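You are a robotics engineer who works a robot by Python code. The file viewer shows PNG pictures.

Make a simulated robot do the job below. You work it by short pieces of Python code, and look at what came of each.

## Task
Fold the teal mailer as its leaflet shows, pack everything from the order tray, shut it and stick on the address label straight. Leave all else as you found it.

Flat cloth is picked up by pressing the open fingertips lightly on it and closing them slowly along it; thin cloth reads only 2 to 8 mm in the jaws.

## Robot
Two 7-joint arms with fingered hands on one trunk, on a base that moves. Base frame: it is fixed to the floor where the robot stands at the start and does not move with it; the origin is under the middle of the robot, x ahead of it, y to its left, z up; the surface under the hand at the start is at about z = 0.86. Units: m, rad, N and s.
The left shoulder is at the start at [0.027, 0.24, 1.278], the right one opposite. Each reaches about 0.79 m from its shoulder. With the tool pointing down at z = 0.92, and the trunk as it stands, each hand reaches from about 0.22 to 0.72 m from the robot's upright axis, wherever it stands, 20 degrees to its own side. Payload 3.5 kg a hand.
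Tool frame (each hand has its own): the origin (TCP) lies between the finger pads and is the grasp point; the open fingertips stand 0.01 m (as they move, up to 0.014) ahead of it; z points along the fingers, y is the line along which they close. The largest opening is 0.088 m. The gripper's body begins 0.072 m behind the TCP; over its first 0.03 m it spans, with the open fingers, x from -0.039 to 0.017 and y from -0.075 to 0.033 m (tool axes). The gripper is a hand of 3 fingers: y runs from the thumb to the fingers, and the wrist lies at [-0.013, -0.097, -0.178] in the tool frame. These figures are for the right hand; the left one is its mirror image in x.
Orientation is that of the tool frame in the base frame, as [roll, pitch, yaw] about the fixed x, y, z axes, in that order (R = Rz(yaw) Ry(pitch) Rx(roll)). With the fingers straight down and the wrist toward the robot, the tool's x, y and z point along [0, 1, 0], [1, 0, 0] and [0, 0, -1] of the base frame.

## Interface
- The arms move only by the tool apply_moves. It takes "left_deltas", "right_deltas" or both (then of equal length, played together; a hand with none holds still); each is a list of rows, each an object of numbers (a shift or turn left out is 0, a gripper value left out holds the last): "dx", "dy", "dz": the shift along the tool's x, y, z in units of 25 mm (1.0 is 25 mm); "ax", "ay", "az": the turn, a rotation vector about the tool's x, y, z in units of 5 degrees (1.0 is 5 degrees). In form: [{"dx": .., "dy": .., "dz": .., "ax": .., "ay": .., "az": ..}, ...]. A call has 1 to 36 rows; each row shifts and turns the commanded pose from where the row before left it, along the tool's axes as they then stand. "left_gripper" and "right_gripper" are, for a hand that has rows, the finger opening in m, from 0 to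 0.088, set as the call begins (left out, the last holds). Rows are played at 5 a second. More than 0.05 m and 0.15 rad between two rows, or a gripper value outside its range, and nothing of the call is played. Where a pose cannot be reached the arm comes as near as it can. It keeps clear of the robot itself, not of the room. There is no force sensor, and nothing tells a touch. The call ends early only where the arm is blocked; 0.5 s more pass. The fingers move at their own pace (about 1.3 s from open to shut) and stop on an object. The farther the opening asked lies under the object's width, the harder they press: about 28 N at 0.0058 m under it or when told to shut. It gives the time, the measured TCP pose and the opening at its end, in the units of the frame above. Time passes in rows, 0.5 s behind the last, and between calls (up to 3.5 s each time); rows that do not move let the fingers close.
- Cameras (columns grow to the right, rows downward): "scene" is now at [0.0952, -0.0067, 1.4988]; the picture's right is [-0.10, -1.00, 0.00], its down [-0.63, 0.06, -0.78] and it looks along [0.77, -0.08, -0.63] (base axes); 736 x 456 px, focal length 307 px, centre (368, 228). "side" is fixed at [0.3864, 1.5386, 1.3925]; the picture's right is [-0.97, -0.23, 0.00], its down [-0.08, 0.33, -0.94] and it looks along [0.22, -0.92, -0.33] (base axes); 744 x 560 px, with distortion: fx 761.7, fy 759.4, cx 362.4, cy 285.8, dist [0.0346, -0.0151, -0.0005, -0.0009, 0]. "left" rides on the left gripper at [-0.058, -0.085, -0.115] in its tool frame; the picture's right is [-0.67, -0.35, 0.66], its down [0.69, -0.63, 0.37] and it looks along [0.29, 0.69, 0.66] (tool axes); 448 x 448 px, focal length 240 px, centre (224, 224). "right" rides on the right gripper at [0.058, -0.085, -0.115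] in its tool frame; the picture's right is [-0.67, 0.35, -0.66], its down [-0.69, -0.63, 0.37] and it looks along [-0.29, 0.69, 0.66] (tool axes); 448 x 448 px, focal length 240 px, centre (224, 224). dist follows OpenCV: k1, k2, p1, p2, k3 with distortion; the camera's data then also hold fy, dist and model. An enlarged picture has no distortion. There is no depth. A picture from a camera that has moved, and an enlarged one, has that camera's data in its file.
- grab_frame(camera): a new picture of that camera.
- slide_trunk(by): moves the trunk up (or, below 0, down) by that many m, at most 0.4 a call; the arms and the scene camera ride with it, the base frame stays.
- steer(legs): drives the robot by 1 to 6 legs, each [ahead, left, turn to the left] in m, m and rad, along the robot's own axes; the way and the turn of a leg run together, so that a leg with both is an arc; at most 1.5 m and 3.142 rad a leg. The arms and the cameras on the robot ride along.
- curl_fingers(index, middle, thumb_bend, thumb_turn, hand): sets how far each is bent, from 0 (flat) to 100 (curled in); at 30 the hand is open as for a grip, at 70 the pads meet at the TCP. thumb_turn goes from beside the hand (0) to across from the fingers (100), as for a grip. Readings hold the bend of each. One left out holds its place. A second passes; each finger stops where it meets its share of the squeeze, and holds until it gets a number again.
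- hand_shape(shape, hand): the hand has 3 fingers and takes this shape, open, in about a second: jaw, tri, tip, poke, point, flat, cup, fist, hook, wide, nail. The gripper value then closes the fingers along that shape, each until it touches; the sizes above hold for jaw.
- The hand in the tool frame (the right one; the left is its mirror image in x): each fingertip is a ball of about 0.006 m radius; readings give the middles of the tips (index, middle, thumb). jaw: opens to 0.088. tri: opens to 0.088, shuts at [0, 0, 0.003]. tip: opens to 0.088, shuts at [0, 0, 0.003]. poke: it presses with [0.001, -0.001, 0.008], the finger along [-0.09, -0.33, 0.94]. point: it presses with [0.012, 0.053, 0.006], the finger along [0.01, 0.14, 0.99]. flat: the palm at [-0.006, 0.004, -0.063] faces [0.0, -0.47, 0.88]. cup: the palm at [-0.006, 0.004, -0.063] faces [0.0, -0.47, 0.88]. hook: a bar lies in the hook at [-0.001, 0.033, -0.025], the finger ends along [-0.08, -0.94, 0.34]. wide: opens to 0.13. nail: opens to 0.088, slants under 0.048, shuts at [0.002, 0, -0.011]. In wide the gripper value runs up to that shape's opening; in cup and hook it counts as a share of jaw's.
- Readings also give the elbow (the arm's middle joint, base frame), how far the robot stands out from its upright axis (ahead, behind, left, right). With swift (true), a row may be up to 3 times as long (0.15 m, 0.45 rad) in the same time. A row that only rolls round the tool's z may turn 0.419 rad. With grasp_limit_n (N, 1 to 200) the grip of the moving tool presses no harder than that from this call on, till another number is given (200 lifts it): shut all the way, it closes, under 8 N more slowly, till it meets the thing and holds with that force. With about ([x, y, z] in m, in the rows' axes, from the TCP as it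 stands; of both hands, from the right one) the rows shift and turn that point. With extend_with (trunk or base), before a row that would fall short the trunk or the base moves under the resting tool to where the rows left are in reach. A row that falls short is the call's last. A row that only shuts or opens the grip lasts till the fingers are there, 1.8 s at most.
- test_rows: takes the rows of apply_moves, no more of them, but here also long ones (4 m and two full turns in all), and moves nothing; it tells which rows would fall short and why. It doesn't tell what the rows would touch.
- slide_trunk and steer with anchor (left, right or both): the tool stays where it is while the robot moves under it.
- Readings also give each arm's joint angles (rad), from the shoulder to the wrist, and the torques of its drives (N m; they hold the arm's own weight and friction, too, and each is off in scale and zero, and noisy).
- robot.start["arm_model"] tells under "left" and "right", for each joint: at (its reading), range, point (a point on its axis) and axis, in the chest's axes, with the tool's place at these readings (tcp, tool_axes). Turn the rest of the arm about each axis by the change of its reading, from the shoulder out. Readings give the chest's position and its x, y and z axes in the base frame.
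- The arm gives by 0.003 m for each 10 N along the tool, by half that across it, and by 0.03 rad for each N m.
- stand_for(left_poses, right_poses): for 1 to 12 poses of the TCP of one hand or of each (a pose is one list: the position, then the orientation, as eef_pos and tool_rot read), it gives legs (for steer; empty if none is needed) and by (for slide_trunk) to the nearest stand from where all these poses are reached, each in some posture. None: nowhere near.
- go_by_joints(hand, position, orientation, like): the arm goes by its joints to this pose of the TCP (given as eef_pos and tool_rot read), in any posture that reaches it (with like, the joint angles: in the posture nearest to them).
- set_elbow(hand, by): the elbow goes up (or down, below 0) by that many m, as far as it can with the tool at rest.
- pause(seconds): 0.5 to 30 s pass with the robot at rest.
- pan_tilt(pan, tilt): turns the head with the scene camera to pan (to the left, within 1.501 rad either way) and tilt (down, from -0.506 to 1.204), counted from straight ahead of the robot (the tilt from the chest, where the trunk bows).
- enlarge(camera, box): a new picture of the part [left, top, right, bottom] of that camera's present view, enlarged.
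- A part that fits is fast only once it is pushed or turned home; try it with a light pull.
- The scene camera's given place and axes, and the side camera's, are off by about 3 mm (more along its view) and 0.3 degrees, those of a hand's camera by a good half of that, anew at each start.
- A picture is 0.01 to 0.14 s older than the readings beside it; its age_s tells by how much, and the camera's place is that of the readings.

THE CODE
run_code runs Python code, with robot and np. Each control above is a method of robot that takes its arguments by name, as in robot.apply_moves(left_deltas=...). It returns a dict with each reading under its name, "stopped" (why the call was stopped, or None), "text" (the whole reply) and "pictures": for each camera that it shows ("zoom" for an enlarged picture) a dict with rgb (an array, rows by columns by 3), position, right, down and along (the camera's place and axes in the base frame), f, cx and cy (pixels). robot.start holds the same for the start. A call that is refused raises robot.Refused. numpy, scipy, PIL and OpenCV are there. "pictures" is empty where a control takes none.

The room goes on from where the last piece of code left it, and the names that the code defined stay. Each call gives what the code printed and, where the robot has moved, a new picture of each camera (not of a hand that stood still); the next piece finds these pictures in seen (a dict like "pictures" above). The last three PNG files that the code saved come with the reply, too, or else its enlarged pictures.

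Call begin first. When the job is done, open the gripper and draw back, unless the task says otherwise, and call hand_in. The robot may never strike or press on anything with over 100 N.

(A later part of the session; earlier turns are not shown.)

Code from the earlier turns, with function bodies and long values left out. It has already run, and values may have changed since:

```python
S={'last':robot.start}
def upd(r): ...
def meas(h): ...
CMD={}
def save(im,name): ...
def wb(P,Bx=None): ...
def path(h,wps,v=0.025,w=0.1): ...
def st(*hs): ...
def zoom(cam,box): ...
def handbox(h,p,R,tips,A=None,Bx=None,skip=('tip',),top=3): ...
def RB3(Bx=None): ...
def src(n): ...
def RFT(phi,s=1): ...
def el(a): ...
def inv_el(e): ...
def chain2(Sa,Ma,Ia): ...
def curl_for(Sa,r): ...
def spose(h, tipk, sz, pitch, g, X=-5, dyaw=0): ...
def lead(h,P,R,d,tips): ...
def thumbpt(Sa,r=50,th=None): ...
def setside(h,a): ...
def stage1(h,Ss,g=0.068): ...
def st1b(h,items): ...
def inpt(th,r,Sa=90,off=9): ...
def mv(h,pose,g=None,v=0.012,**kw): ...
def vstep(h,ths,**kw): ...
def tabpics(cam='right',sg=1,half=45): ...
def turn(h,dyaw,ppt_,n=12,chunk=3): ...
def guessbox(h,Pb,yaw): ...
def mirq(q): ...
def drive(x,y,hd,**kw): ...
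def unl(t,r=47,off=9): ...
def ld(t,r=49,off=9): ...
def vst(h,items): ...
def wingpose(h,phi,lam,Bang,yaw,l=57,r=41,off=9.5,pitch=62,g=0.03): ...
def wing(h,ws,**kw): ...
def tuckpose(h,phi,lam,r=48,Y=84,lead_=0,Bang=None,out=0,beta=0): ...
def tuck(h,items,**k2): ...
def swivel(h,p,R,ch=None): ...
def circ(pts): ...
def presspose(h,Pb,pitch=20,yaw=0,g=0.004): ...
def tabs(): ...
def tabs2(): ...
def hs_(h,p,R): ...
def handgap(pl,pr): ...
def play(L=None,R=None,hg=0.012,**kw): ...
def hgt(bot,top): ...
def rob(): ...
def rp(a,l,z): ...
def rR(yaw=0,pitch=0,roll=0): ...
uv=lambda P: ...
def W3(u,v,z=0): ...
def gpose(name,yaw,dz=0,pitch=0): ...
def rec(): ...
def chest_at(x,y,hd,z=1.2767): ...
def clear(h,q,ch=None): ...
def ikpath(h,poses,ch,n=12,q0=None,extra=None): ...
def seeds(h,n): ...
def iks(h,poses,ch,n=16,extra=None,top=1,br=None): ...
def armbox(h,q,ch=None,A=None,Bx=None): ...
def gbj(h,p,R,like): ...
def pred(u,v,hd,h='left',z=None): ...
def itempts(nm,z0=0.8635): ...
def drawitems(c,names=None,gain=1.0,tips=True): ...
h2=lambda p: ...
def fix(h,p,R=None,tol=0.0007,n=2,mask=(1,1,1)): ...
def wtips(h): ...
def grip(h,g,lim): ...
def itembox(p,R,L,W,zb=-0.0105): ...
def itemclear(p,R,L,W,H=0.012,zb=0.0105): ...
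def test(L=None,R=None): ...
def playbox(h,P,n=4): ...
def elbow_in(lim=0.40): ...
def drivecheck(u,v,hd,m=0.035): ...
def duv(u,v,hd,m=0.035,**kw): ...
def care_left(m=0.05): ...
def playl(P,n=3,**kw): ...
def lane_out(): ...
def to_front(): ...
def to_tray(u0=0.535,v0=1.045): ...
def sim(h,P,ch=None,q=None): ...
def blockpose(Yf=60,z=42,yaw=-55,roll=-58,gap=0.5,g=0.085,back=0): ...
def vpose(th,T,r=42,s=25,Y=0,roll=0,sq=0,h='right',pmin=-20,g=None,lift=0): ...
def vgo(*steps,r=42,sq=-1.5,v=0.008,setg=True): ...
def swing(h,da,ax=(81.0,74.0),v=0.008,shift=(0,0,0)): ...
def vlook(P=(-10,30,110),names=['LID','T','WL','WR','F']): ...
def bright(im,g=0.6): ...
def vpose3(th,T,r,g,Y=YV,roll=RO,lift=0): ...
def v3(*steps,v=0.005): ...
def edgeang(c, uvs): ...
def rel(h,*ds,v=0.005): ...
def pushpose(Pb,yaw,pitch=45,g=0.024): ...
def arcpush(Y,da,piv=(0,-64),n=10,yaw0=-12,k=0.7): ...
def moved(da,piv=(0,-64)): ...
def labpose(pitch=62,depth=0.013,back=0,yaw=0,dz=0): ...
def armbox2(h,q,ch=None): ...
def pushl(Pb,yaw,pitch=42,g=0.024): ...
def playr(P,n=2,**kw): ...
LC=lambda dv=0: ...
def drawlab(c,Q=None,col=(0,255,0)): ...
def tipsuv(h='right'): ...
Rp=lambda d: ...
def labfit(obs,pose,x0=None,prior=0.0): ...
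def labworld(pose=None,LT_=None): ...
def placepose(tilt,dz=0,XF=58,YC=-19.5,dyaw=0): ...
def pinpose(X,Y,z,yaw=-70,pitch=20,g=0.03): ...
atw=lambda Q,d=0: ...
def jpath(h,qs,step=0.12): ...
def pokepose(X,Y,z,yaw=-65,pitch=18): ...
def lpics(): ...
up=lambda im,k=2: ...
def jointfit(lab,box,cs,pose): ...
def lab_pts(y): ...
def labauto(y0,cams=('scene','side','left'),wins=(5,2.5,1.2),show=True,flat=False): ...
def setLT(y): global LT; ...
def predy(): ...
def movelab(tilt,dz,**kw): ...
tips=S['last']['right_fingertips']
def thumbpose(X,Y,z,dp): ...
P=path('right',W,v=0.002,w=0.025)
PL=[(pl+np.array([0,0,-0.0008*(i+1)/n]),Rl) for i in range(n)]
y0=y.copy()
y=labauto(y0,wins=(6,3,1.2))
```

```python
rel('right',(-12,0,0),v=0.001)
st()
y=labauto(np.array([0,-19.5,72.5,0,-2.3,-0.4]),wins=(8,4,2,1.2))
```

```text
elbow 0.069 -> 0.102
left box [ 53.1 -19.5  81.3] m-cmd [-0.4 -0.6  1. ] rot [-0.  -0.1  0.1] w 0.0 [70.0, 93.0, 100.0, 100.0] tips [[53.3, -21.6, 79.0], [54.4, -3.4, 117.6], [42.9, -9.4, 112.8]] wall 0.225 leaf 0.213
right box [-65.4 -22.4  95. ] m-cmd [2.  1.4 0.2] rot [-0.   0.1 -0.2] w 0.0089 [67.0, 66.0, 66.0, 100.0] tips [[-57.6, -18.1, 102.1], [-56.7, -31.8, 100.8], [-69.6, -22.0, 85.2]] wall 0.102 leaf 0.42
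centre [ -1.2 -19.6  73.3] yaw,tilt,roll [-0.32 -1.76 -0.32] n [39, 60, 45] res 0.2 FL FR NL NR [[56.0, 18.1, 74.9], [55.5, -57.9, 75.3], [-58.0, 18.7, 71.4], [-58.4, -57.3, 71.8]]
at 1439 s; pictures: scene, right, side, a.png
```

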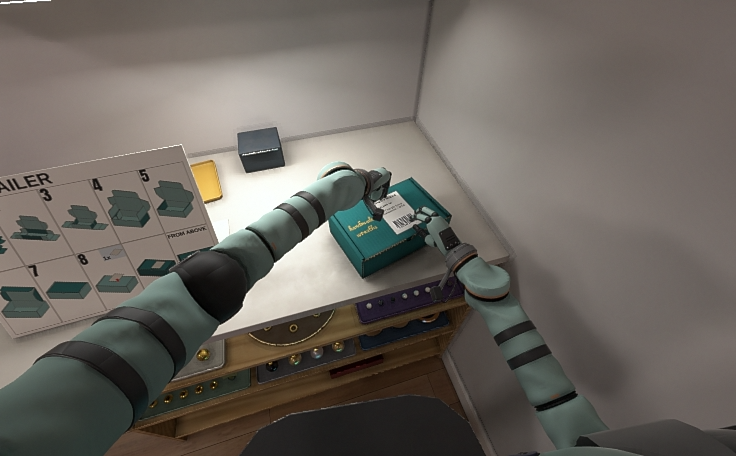

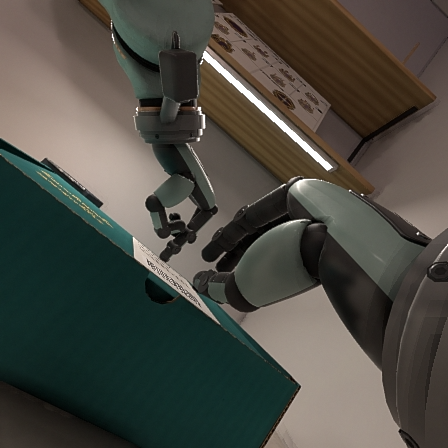

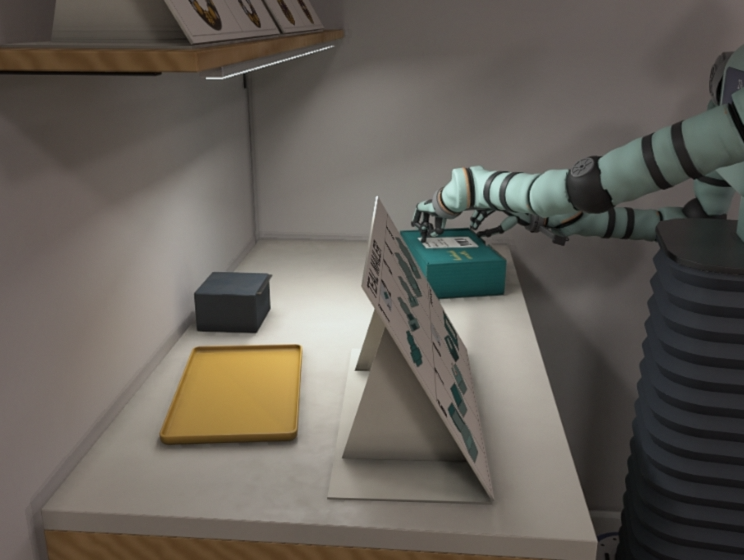

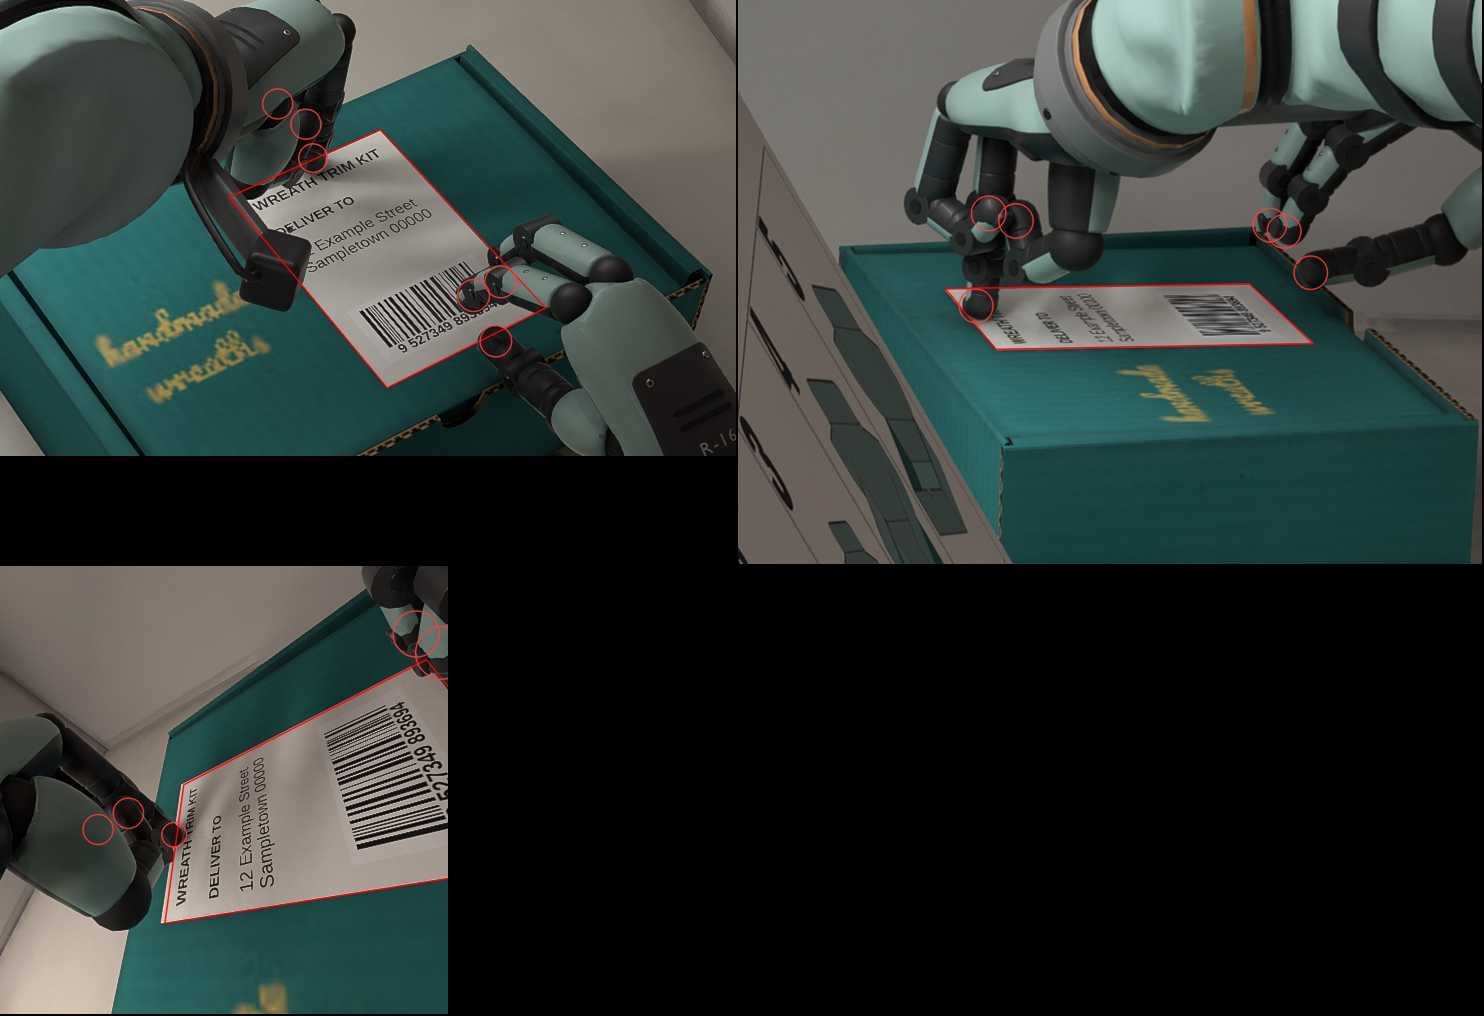

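```python
P=path('right',[(CMD['right'][0]+RB3()@np.array([-0.02,0,0.03]),None),(CMD['right'][0]+RB3()@np.array([-0.05,0,0.06]),None)],v=0.008);print(sim('right',P))
play(R=P,chunk=4)
st()
c=zoom('scene',[90,215,230,305]);save(c['rgb'],'b.png')
y=labauto(y,wins=(4,2,1.2))
```

```text
(np.float64(0.0001), {'wall': -0.014, 'leaf': 0.422, 'shelf': 0.417, 'back': 0.526, 'tab': 0.086}, [-0.04, 0.73, -0.4, 2.05, -1.05, -0.23, 1.81], np.float64(-0.23))
elbow 0.052 -> 0.108
left box [ 53.1 -19.6  81.1] m-cmd [-0.3 -0.6  0.8] rot [-0.  -0.1  0.1] w 0.0 [70.0, 93.0, 100.0, 100.0] tips [[53.4, -21.7, 78.8], [54.5, -3.4, 117.4], [43.0, -9.5, 112.6]] wall 0.224 leaf 0.215
right box [-117.7  -23.4  154.4] m-cmd [ 0.4 -0.4 -0.4] rot [-0.   0.  -0.2] w 0.0089 [67.0, 66.0, 66.0, 100.0] tips [[-109.9, -19.1, 161.5], [-109.0, -32.8, 160.2], [-121.8, -23.0, 144.6]] wall 0.099 leaf 0.452
centre [ -1.2 -19.6  73.4] yaw,tilt,roll [-0.35 -1.79 -0.28] n [49, 59, 48] res 0.2 FL FR NL NR [[56.0, 18.1, 75.0], [55.6, -57.9, 75.3], [-57.9, 18.8, 71.4], [-58.4, -57.2, 71.8]]
at 1444 s; pictures: scene, right, side, b.png, a.png
```

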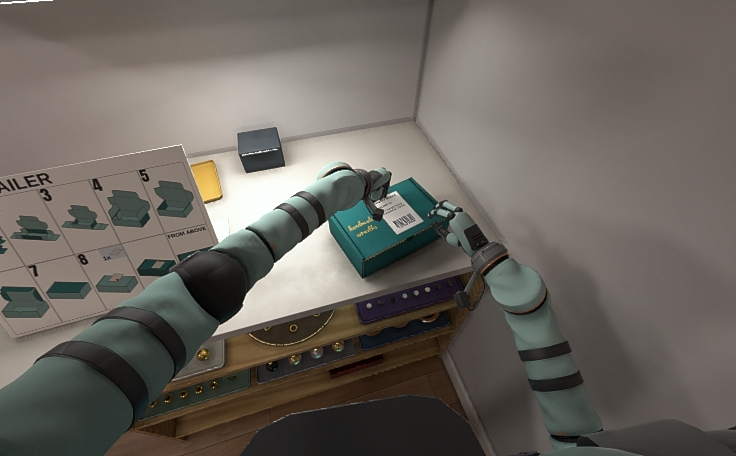

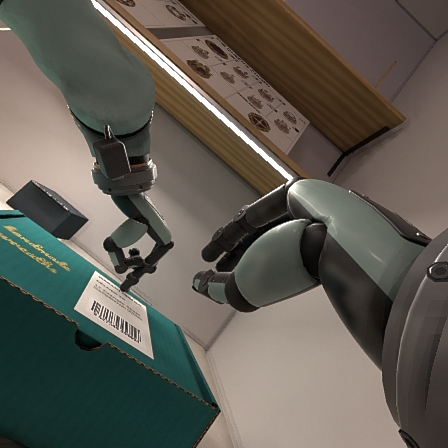

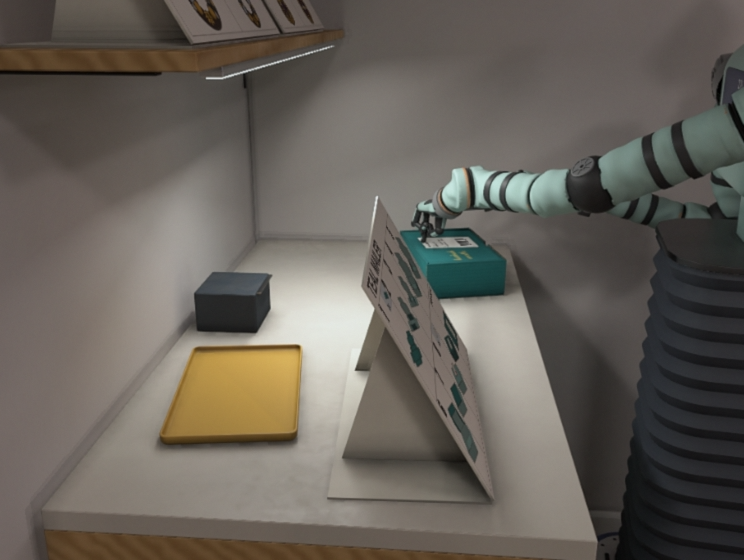

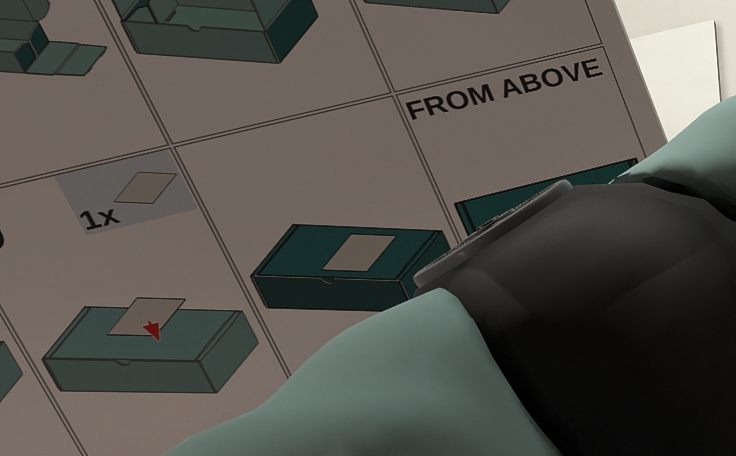

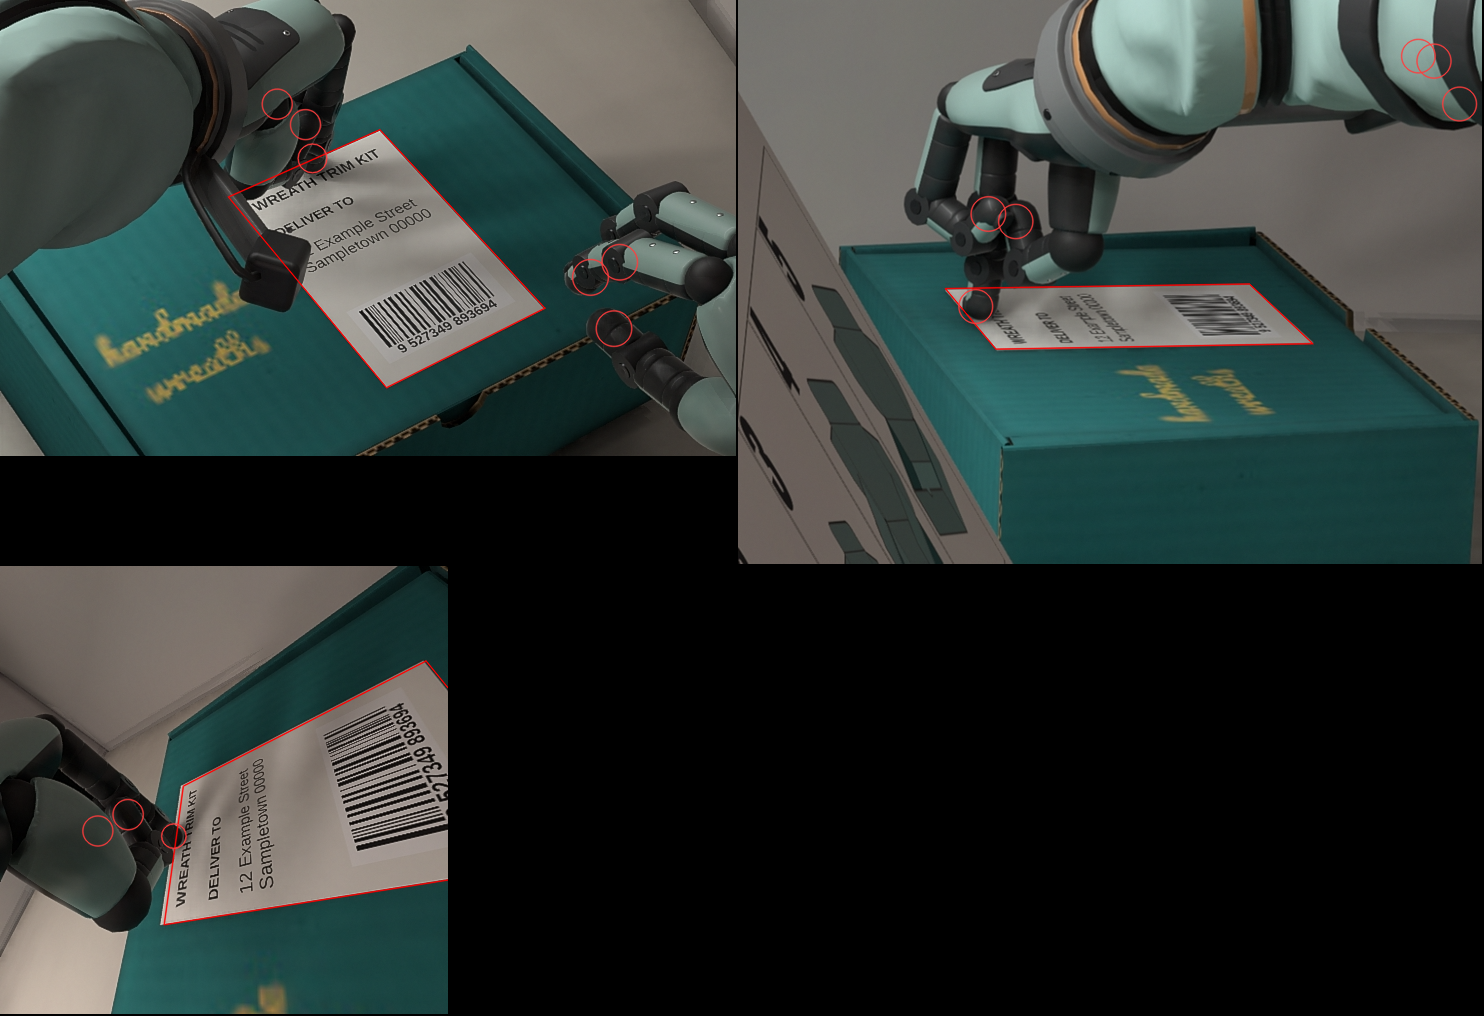

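```python
rel('left',(0,0,-2),v=0.001)
st('left')
upd(robot.pause(seconds=1.0));st('left')
rel('left',(0,0,14),v=0.003)
st('left')
p,R=pokepose(-1,-19.6,90)
P=path('left',[(p,R)],v=0.012);s=sim('left',P);print(s,handgap((p,R),CMD['right']))
assert s[0]<0.002 and s[1]['leaf']>0.05
play(L=P)
st('left')
y=labauto(y,wins=(4,2,1.2))
```

```text
left box [ 53.5 -19.8  80.7] m-cmd [ 0.1 -0.7  2.4] rot [ 0.  -0.1 -0. ] w 0.0 [70.0, 93.0, 100.0, 100.0] tips [[53.7, -21.9, 78.4], [54.9, -3.7, 117.0], [43.3, -9.8, 112.2]] wall 0.225 leaf 0.215
left box [ 53.5 -19.4  80.6] m-cmd [ 0.  -0.3  2.3] rot [ 0.  -0.1 -0. ] w 0.0 [69.0, 93.0, 100.0, 100.0] tips [[53.9, -22.6, 78.2], [54.9, -3.3, 116.9], [43.4, -9.3, 112.1]] wall 0.225 leaf 0.215
left box [ 52.3 -18.5  92.2] m-cmd [-1.5 -0.  -0.1] rot [ 0.1 -0.1  0.1] w 0.0 [71.0, 93.0, 100.0, 100.0] tips [[51.5, -20.1, 89.3], [53.6, -2.4, 128.6], [42.1, -8.5, 123.7]] wall 0.225 leaf 0.213
(np.float64(0.0), {'wall': 0.213, 'leaf': 0.214, 'shelf': 0.307, 'back': 0.394, 'tab': 0.13}, [0.97, 0.01, -0.82, 1.02, 0.64, -0.79, 0.54], np.float64(-0.79)) 0.051970308592487545
left box [ -2.2 -17.5  93.1] m-cmd [-2.1 -0.3  0.2] rot [ 0.1 -0.1  0.1] w 0.0 [71.0, 93.0, 100.0, 100.0] tips [[-3.2, -20.4, 90.3], [-0.9, -1.4, 129.5], [-12.4, -7.5, 124.6]] wall 0.212 leaf 0.228
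centre [ -1.2 -20.2  73.2] yaw,tilt,roll [-0.34 -1.62 -0.18] n [29, 68, 51] res 0.18 FL FR NL NR [[56.0, 17.5, 74.7], [55.6, -58.5, 74.9], [-57.9, 18.2, 71.5], [-58.4, -57.8, 71.7]]
at 1449 s; pictures: scene, left, side, a.png
```

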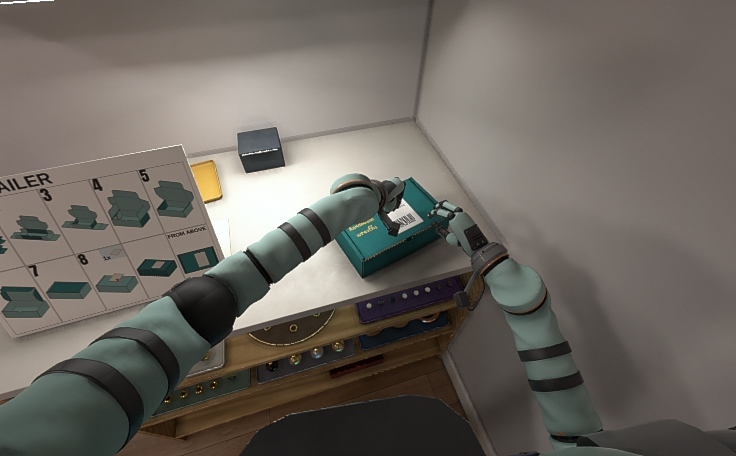

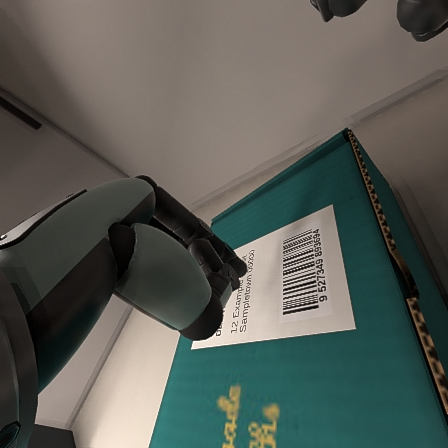

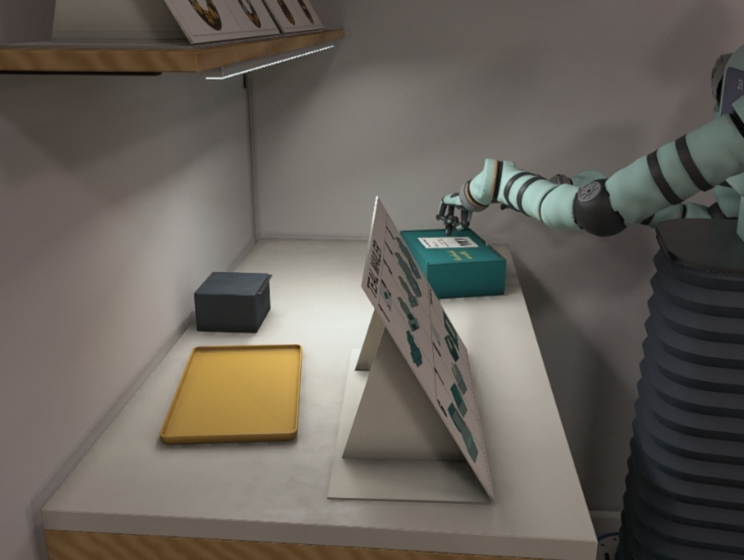

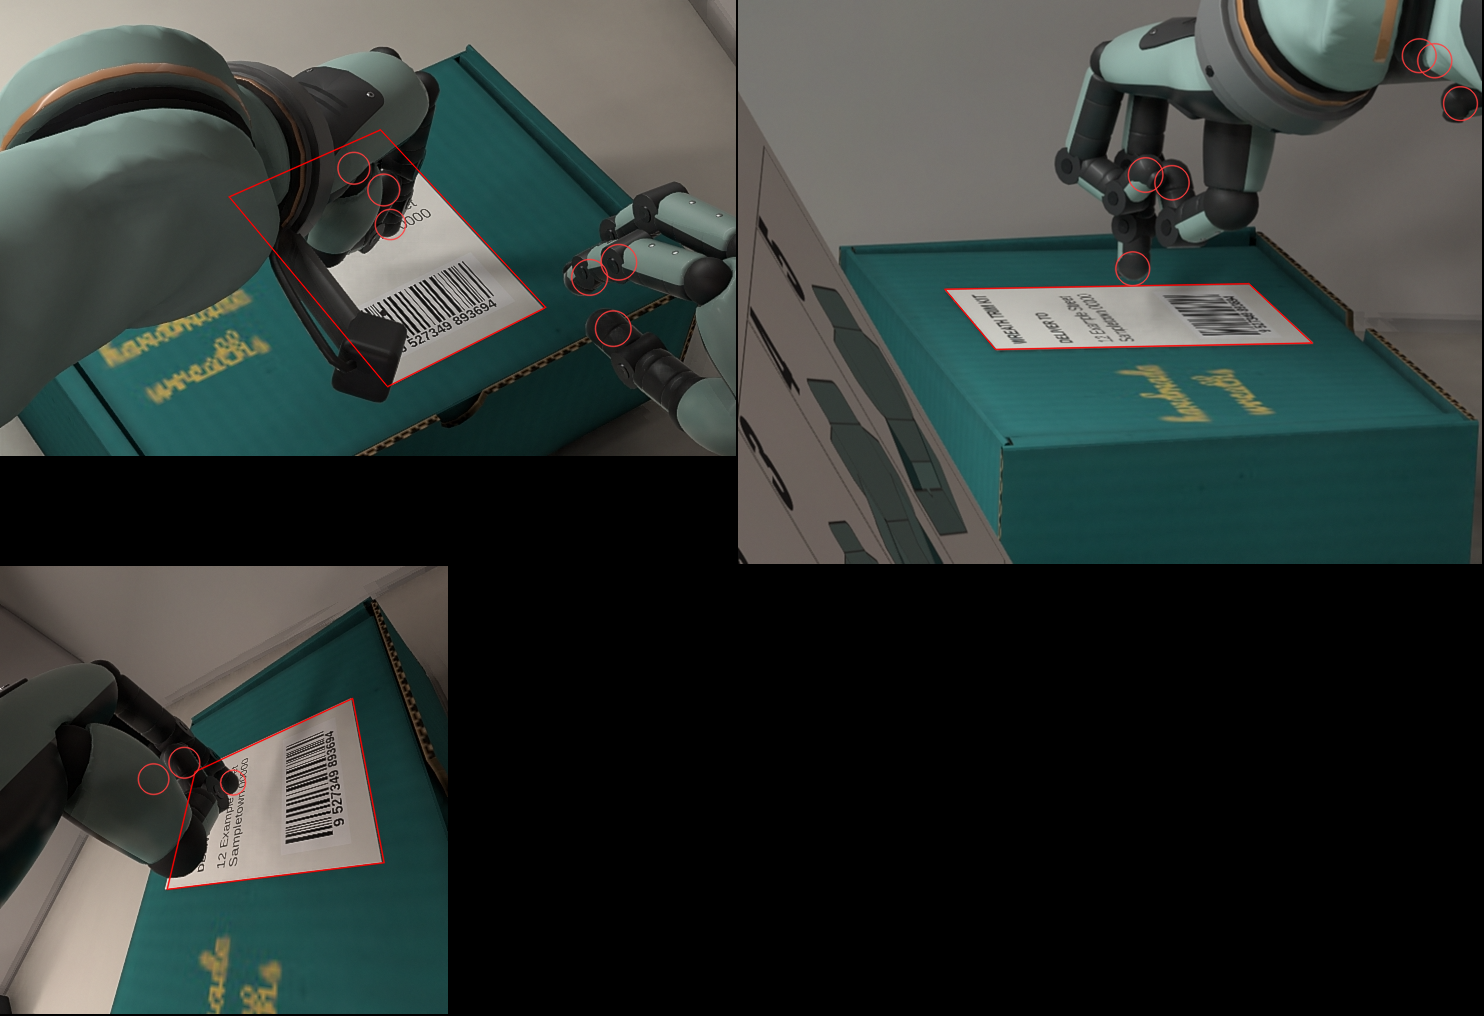

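```python
def tipz():
    p,R=meas('left');pc,Rc=CMD['left'];return wb(p+R@np.array(S['last']['left_fingertips'][0])).round(1),round((p-pc)[2]*1000,1)
rel('left',(0,0,-11.5),v=0.003);print(tipz())
for k in range(5):
    rel('left',(0,0,-1),v=0.001);t,d=tipz();print(t,d)
    if d>2.4 or t[2]<75: break
upd(robot.pause(seconds=1.5));print(tipz())
y=labauto(y,wins=(4,2,1.2))
```

```text
(array([ -2.3, -20.7,  78.2]), np.float64(-0.4))
[ -2.4 -19.9  78.3] 0.7
[ -2.7 -21.   76.2] -0.4
[ -2.7 -19.9  76.3] 0.3
[ -2.7 -20.1  76.2] 1.1
[ -3.5 -18.8  75.6] 1.3
(array([ -1.5, -19.6,  75. ]), np.float64(1.3))
centre [ -1.2 -20.1  73.1] yaw,tilt,roll [-0.31 -1.63 -0.15] n [28, 62, 45] res 0.23 FL FR NL NR [[56.0, 17.6, 74.6], [55.6, -58.4, 74.8], [-57.9, 18.2, 71.4], [-58.3, -57.8, 71.6]]
at 1454 s; pictures: scene, left, side, a.png
```

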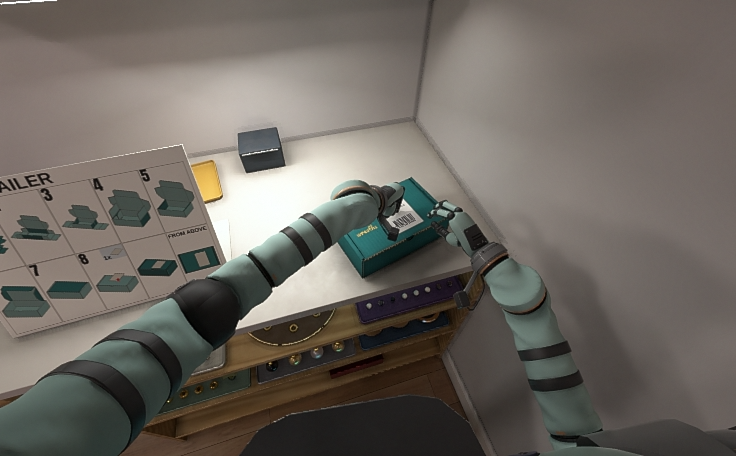

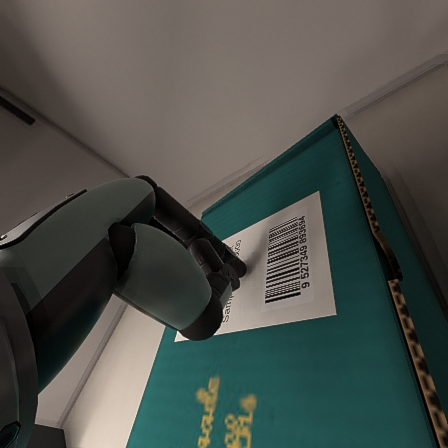

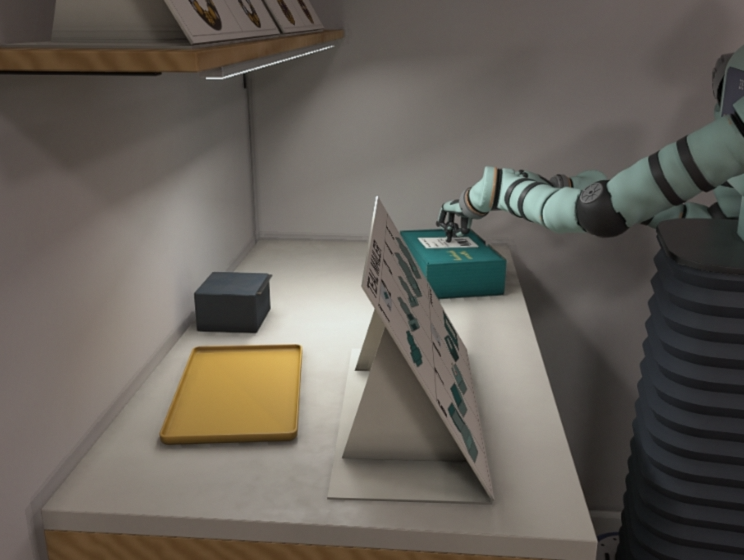

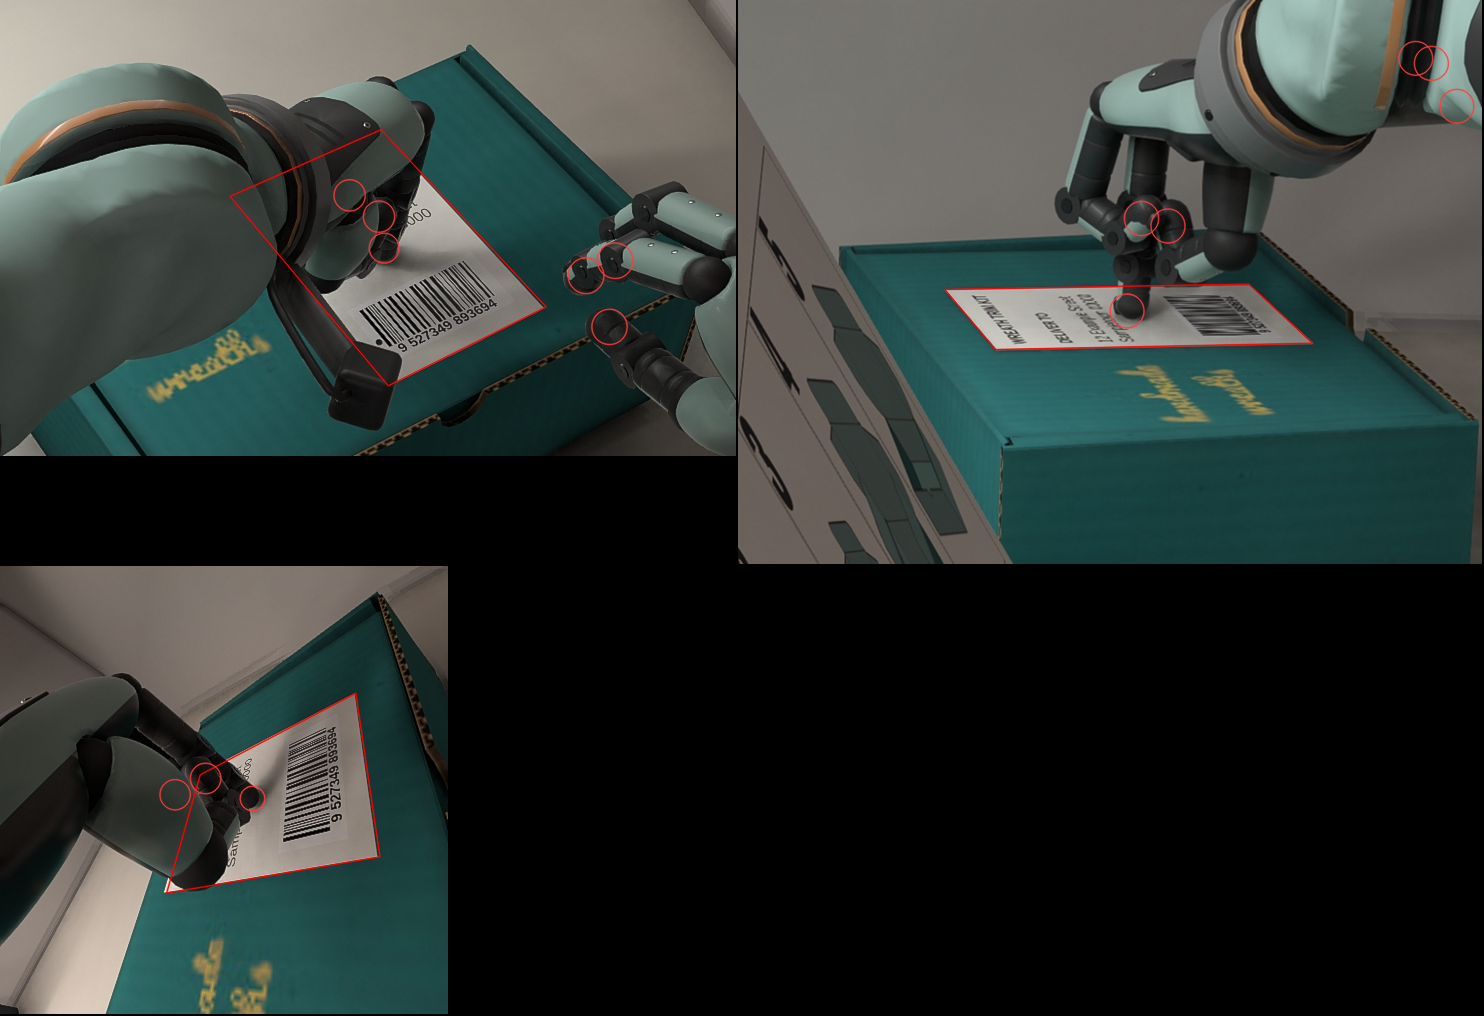

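```python
rel('left',(0,0,-1.5),v=0.001);upd(robot.pause(seconds=1.5));print('centre',tipz())
rel('left',(0,0,14),v=0.003)
def pressat(X,Y,dmax=2.3,hold=1.0):
    zc=76.6+X*0.029
    p,R=pokepose(X,Y,zc+11)
    g=handgap((p,R),CMD['right']);P=path('left',[(p,R)],v=0.012);s=sim('left',P)
    assert s[0]<0.002 and s[1]['leaf']>0.05 and g>0.02,(s,g)
    play(L=P);fix('left',p,mask=(1,1,0),n=1)
    rel('left',(0,0,-11),v=0.003)
    for k in range(5):
        rel('left',(0,0,-1),v=0.001);t,d=tipz()
        if d>dmax or t[2]<zc-3: break
    upd(robot.pause(seconds=hold));print((X,Y),k,tipz())
    rel('left',(0,0,11+k+1),v=0.004)
for X,Y in [(44,6),(44,-46)]: pressat(X,Y)
y=labauto(y,wins=(4,2,1.2))
for X,Y in [(-45,-46),(-45,6)]: print(handgap(pokepose(X,Y,88),CMD['right']))
```

```text
centre (array([ -1.7, -19.3,  75.1]), np.float64(2.9))
(44, 6) 1 (array([42.3,  4.4, 78. ]), np.float64(2.7))
(44, -46) 2 (array([ 44.9, -48.1,  76.4]), np.float64(2.3))
centre [ -1.2 -19.7  73.2] yaw,tilt,roll [-0.33 -1.83 -0.27] n [58, 68, 48] res 0.22 FL FR NL NR [[56.0, 18.0, 74.8], [55.5, -58.0, 75.2], [-57.9, 18.6, 71.2], [-58.4, -57.4, 71.6]]
0.02661662072556897
0.046326538818498735
at 1473 s; pictures: scene, left, side, a.png
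```

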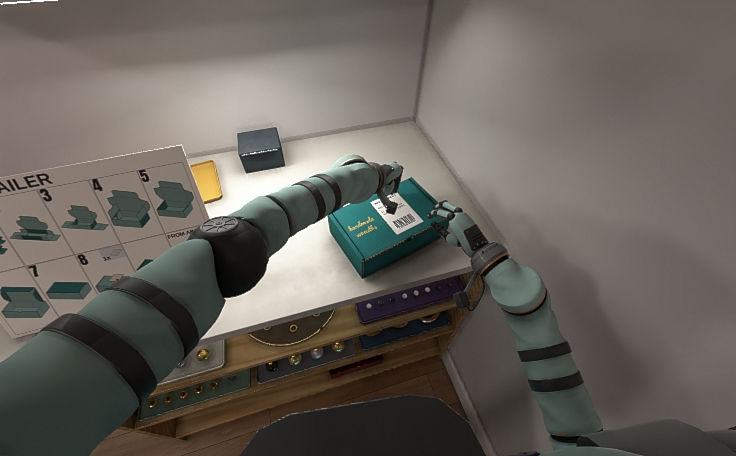

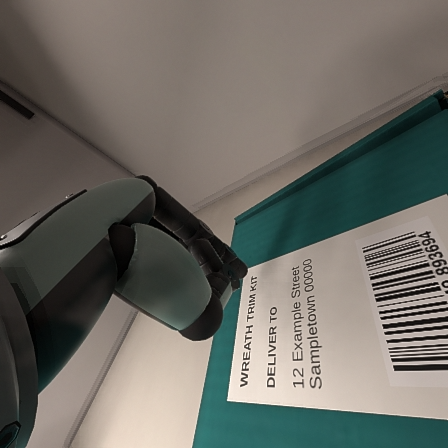

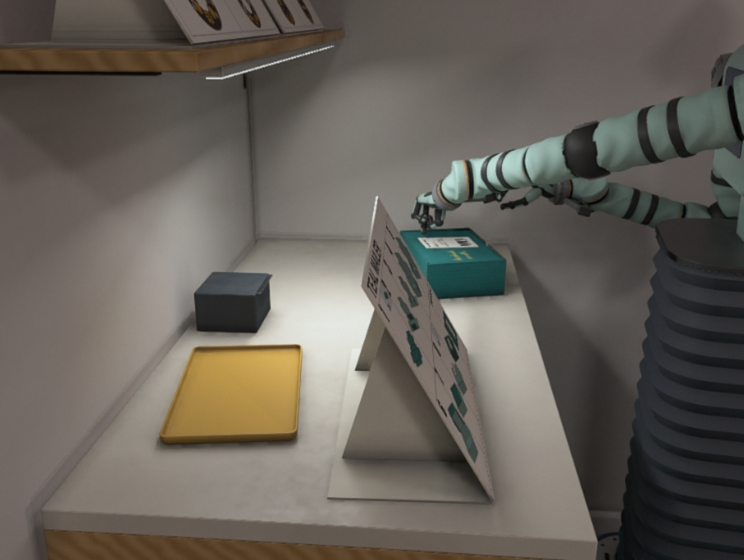

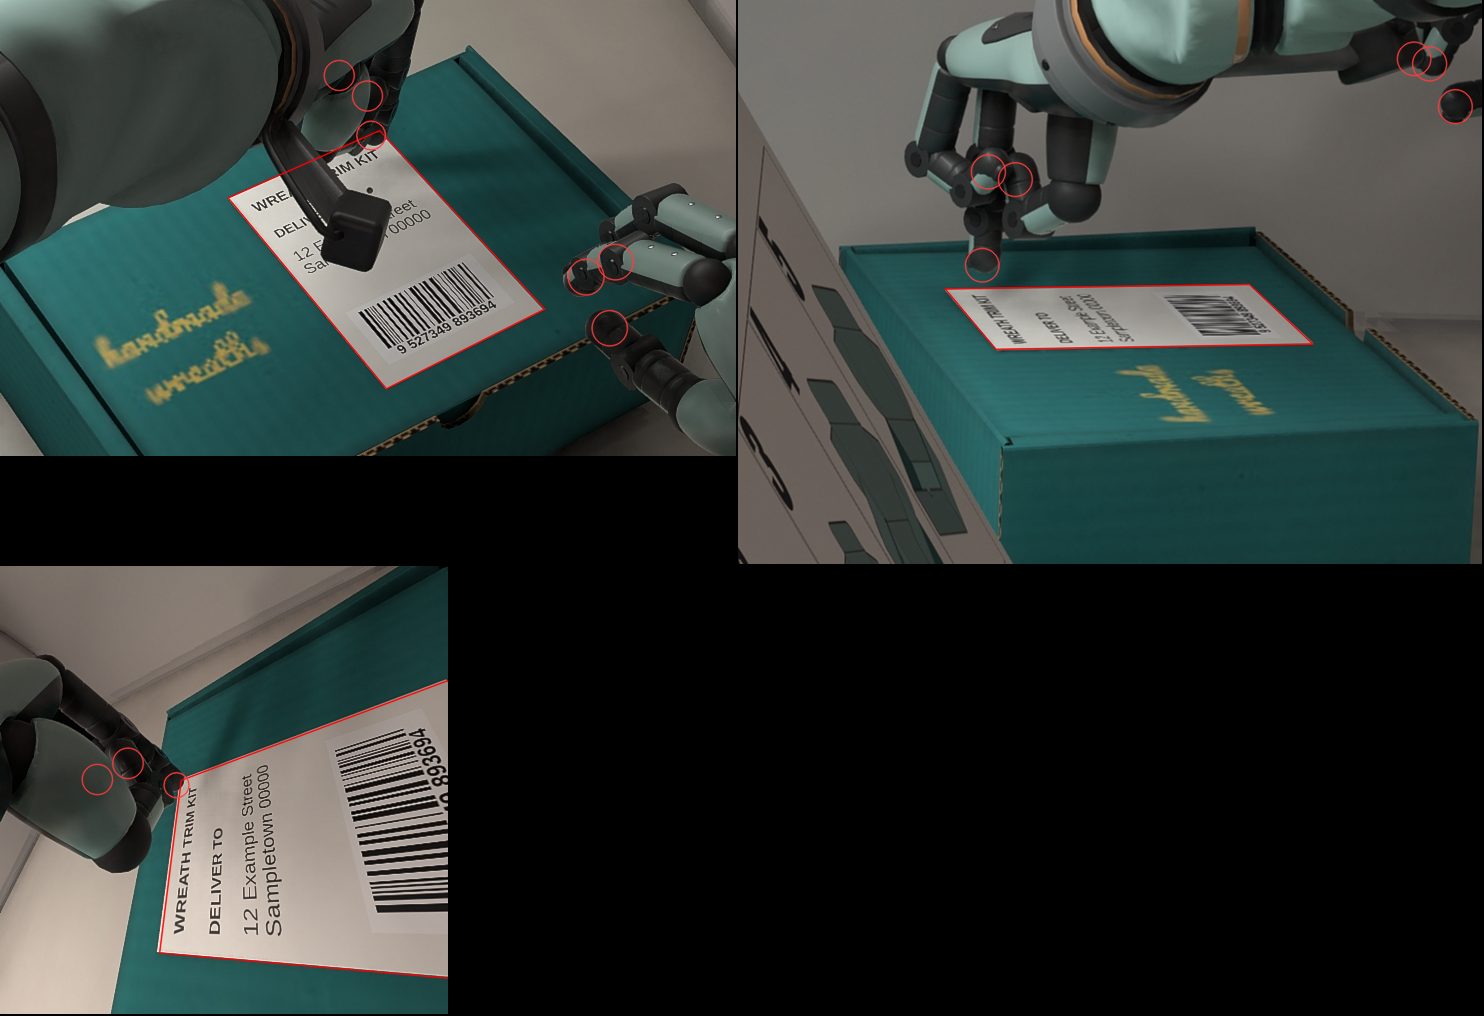

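```python
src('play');
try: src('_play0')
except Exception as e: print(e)
p,R=CMD['right']
for d in [(0,-30,0),(-15,-25,0),(-20,0,0),(10,-40,0),(-20,-10,-20),(0,-40,-10)]:
    q=(p+RB3()@np.array(d)/1000,R);print(d,sim('right',path('right',[q],v=0.01))[:2],round(handgap(pokepose(-45,-46,88),q),3),handbox('right',*q,tips,top=1))
```

```text
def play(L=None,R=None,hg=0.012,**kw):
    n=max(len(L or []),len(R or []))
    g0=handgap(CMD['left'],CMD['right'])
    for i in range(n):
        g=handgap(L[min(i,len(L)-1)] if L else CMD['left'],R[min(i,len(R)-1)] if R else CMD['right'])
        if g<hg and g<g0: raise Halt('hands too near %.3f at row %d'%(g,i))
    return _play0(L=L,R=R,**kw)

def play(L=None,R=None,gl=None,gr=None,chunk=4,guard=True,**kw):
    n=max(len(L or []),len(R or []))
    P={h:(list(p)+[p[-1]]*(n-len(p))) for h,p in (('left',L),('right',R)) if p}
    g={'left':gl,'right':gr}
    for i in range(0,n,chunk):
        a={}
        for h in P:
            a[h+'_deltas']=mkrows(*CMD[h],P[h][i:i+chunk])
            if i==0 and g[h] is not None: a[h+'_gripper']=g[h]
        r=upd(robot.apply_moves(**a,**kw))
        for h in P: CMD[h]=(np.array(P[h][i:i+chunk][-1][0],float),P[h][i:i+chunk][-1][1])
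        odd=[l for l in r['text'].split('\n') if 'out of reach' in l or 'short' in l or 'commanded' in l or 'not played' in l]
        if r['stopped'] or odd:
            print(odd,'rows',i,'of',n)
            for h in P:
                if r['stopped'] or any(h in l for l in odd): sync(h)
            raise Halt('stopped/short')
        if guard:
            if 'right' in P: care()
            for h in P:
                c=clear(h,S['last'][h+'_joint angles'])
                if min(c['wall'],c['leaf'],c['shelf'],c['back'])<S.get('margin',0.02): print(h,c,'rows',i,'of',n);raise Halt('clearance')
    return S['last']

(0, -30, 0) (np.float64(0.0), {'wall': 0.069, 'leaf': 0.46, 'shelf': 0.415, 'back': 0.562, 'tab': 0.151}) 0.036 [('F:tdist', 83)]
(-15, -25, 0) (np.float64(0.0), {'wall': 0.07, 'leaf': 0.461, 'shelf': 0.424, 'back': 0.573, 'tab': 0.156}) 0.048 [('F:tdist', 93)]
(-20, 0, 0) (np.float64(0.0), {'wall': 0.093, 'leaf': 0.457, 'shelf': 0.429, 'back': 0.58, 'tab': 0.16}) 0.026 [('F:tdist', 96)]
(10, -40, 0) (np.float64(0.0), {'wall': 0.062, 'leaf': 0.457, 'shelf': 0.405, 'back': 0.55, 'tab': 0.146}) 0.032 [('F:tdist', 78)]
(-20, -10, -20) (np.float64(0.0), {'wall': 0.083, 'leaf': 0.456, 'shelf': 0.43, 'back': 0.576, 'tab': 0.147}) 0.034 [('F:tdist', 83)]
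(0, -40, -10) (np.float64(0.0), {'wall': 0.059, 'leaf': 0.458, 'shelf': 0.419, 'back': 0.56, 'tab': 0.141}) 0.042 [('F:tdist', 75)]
at 1473 s; pictures: none, as the robot has not moved
```

```python
rel('right',(-15,-25,0),v=0.008);st('right')
for X,Y in [(-45,-46),(-45,6),(-30,-20)]: pressat(X,Y,dmax=2.0)
y=labauto(y,wins=(4,2,1.2))
```

```text
right box [-132.9  -46.3  153.4] m-cmd [-0.7  1.5 -1.4] rot [-0.2  0.  -0.2] w 0.0089 [67.0, 66.0, 66.0, 100.0] tips [[-125.1, -42.0, 160.5], [-124.2, -55.6, 159.2], [-137.1, -45.9, 143.6]] wall 0.071 leaf 0.481
(-45, -46) 3 (array([-45.6, -49.6,  73.5]), np.float64(2.5))
(-45, 6) 2 (array([-45.8,   4.9,  73.5]), np.float64(2.7))
(-30, -20) 1 (array([-31.4, -20.7,  74.8]), np.float64(2.3))
centre [ -1.  -19.3  73.4] yaw,tilt,roll [-0.36 -1.66 -0.19] n [20, 66, 47] res 0.15 FL FR NL NR [[56.2, 18.3, 74.9], [55.7, -57.7, 75.2], [-57.7, 19.0, 71.6], [-58.2, -57.0, 71.9]]
at 1496 s; pictures: scene, right, left, side, a.png
```

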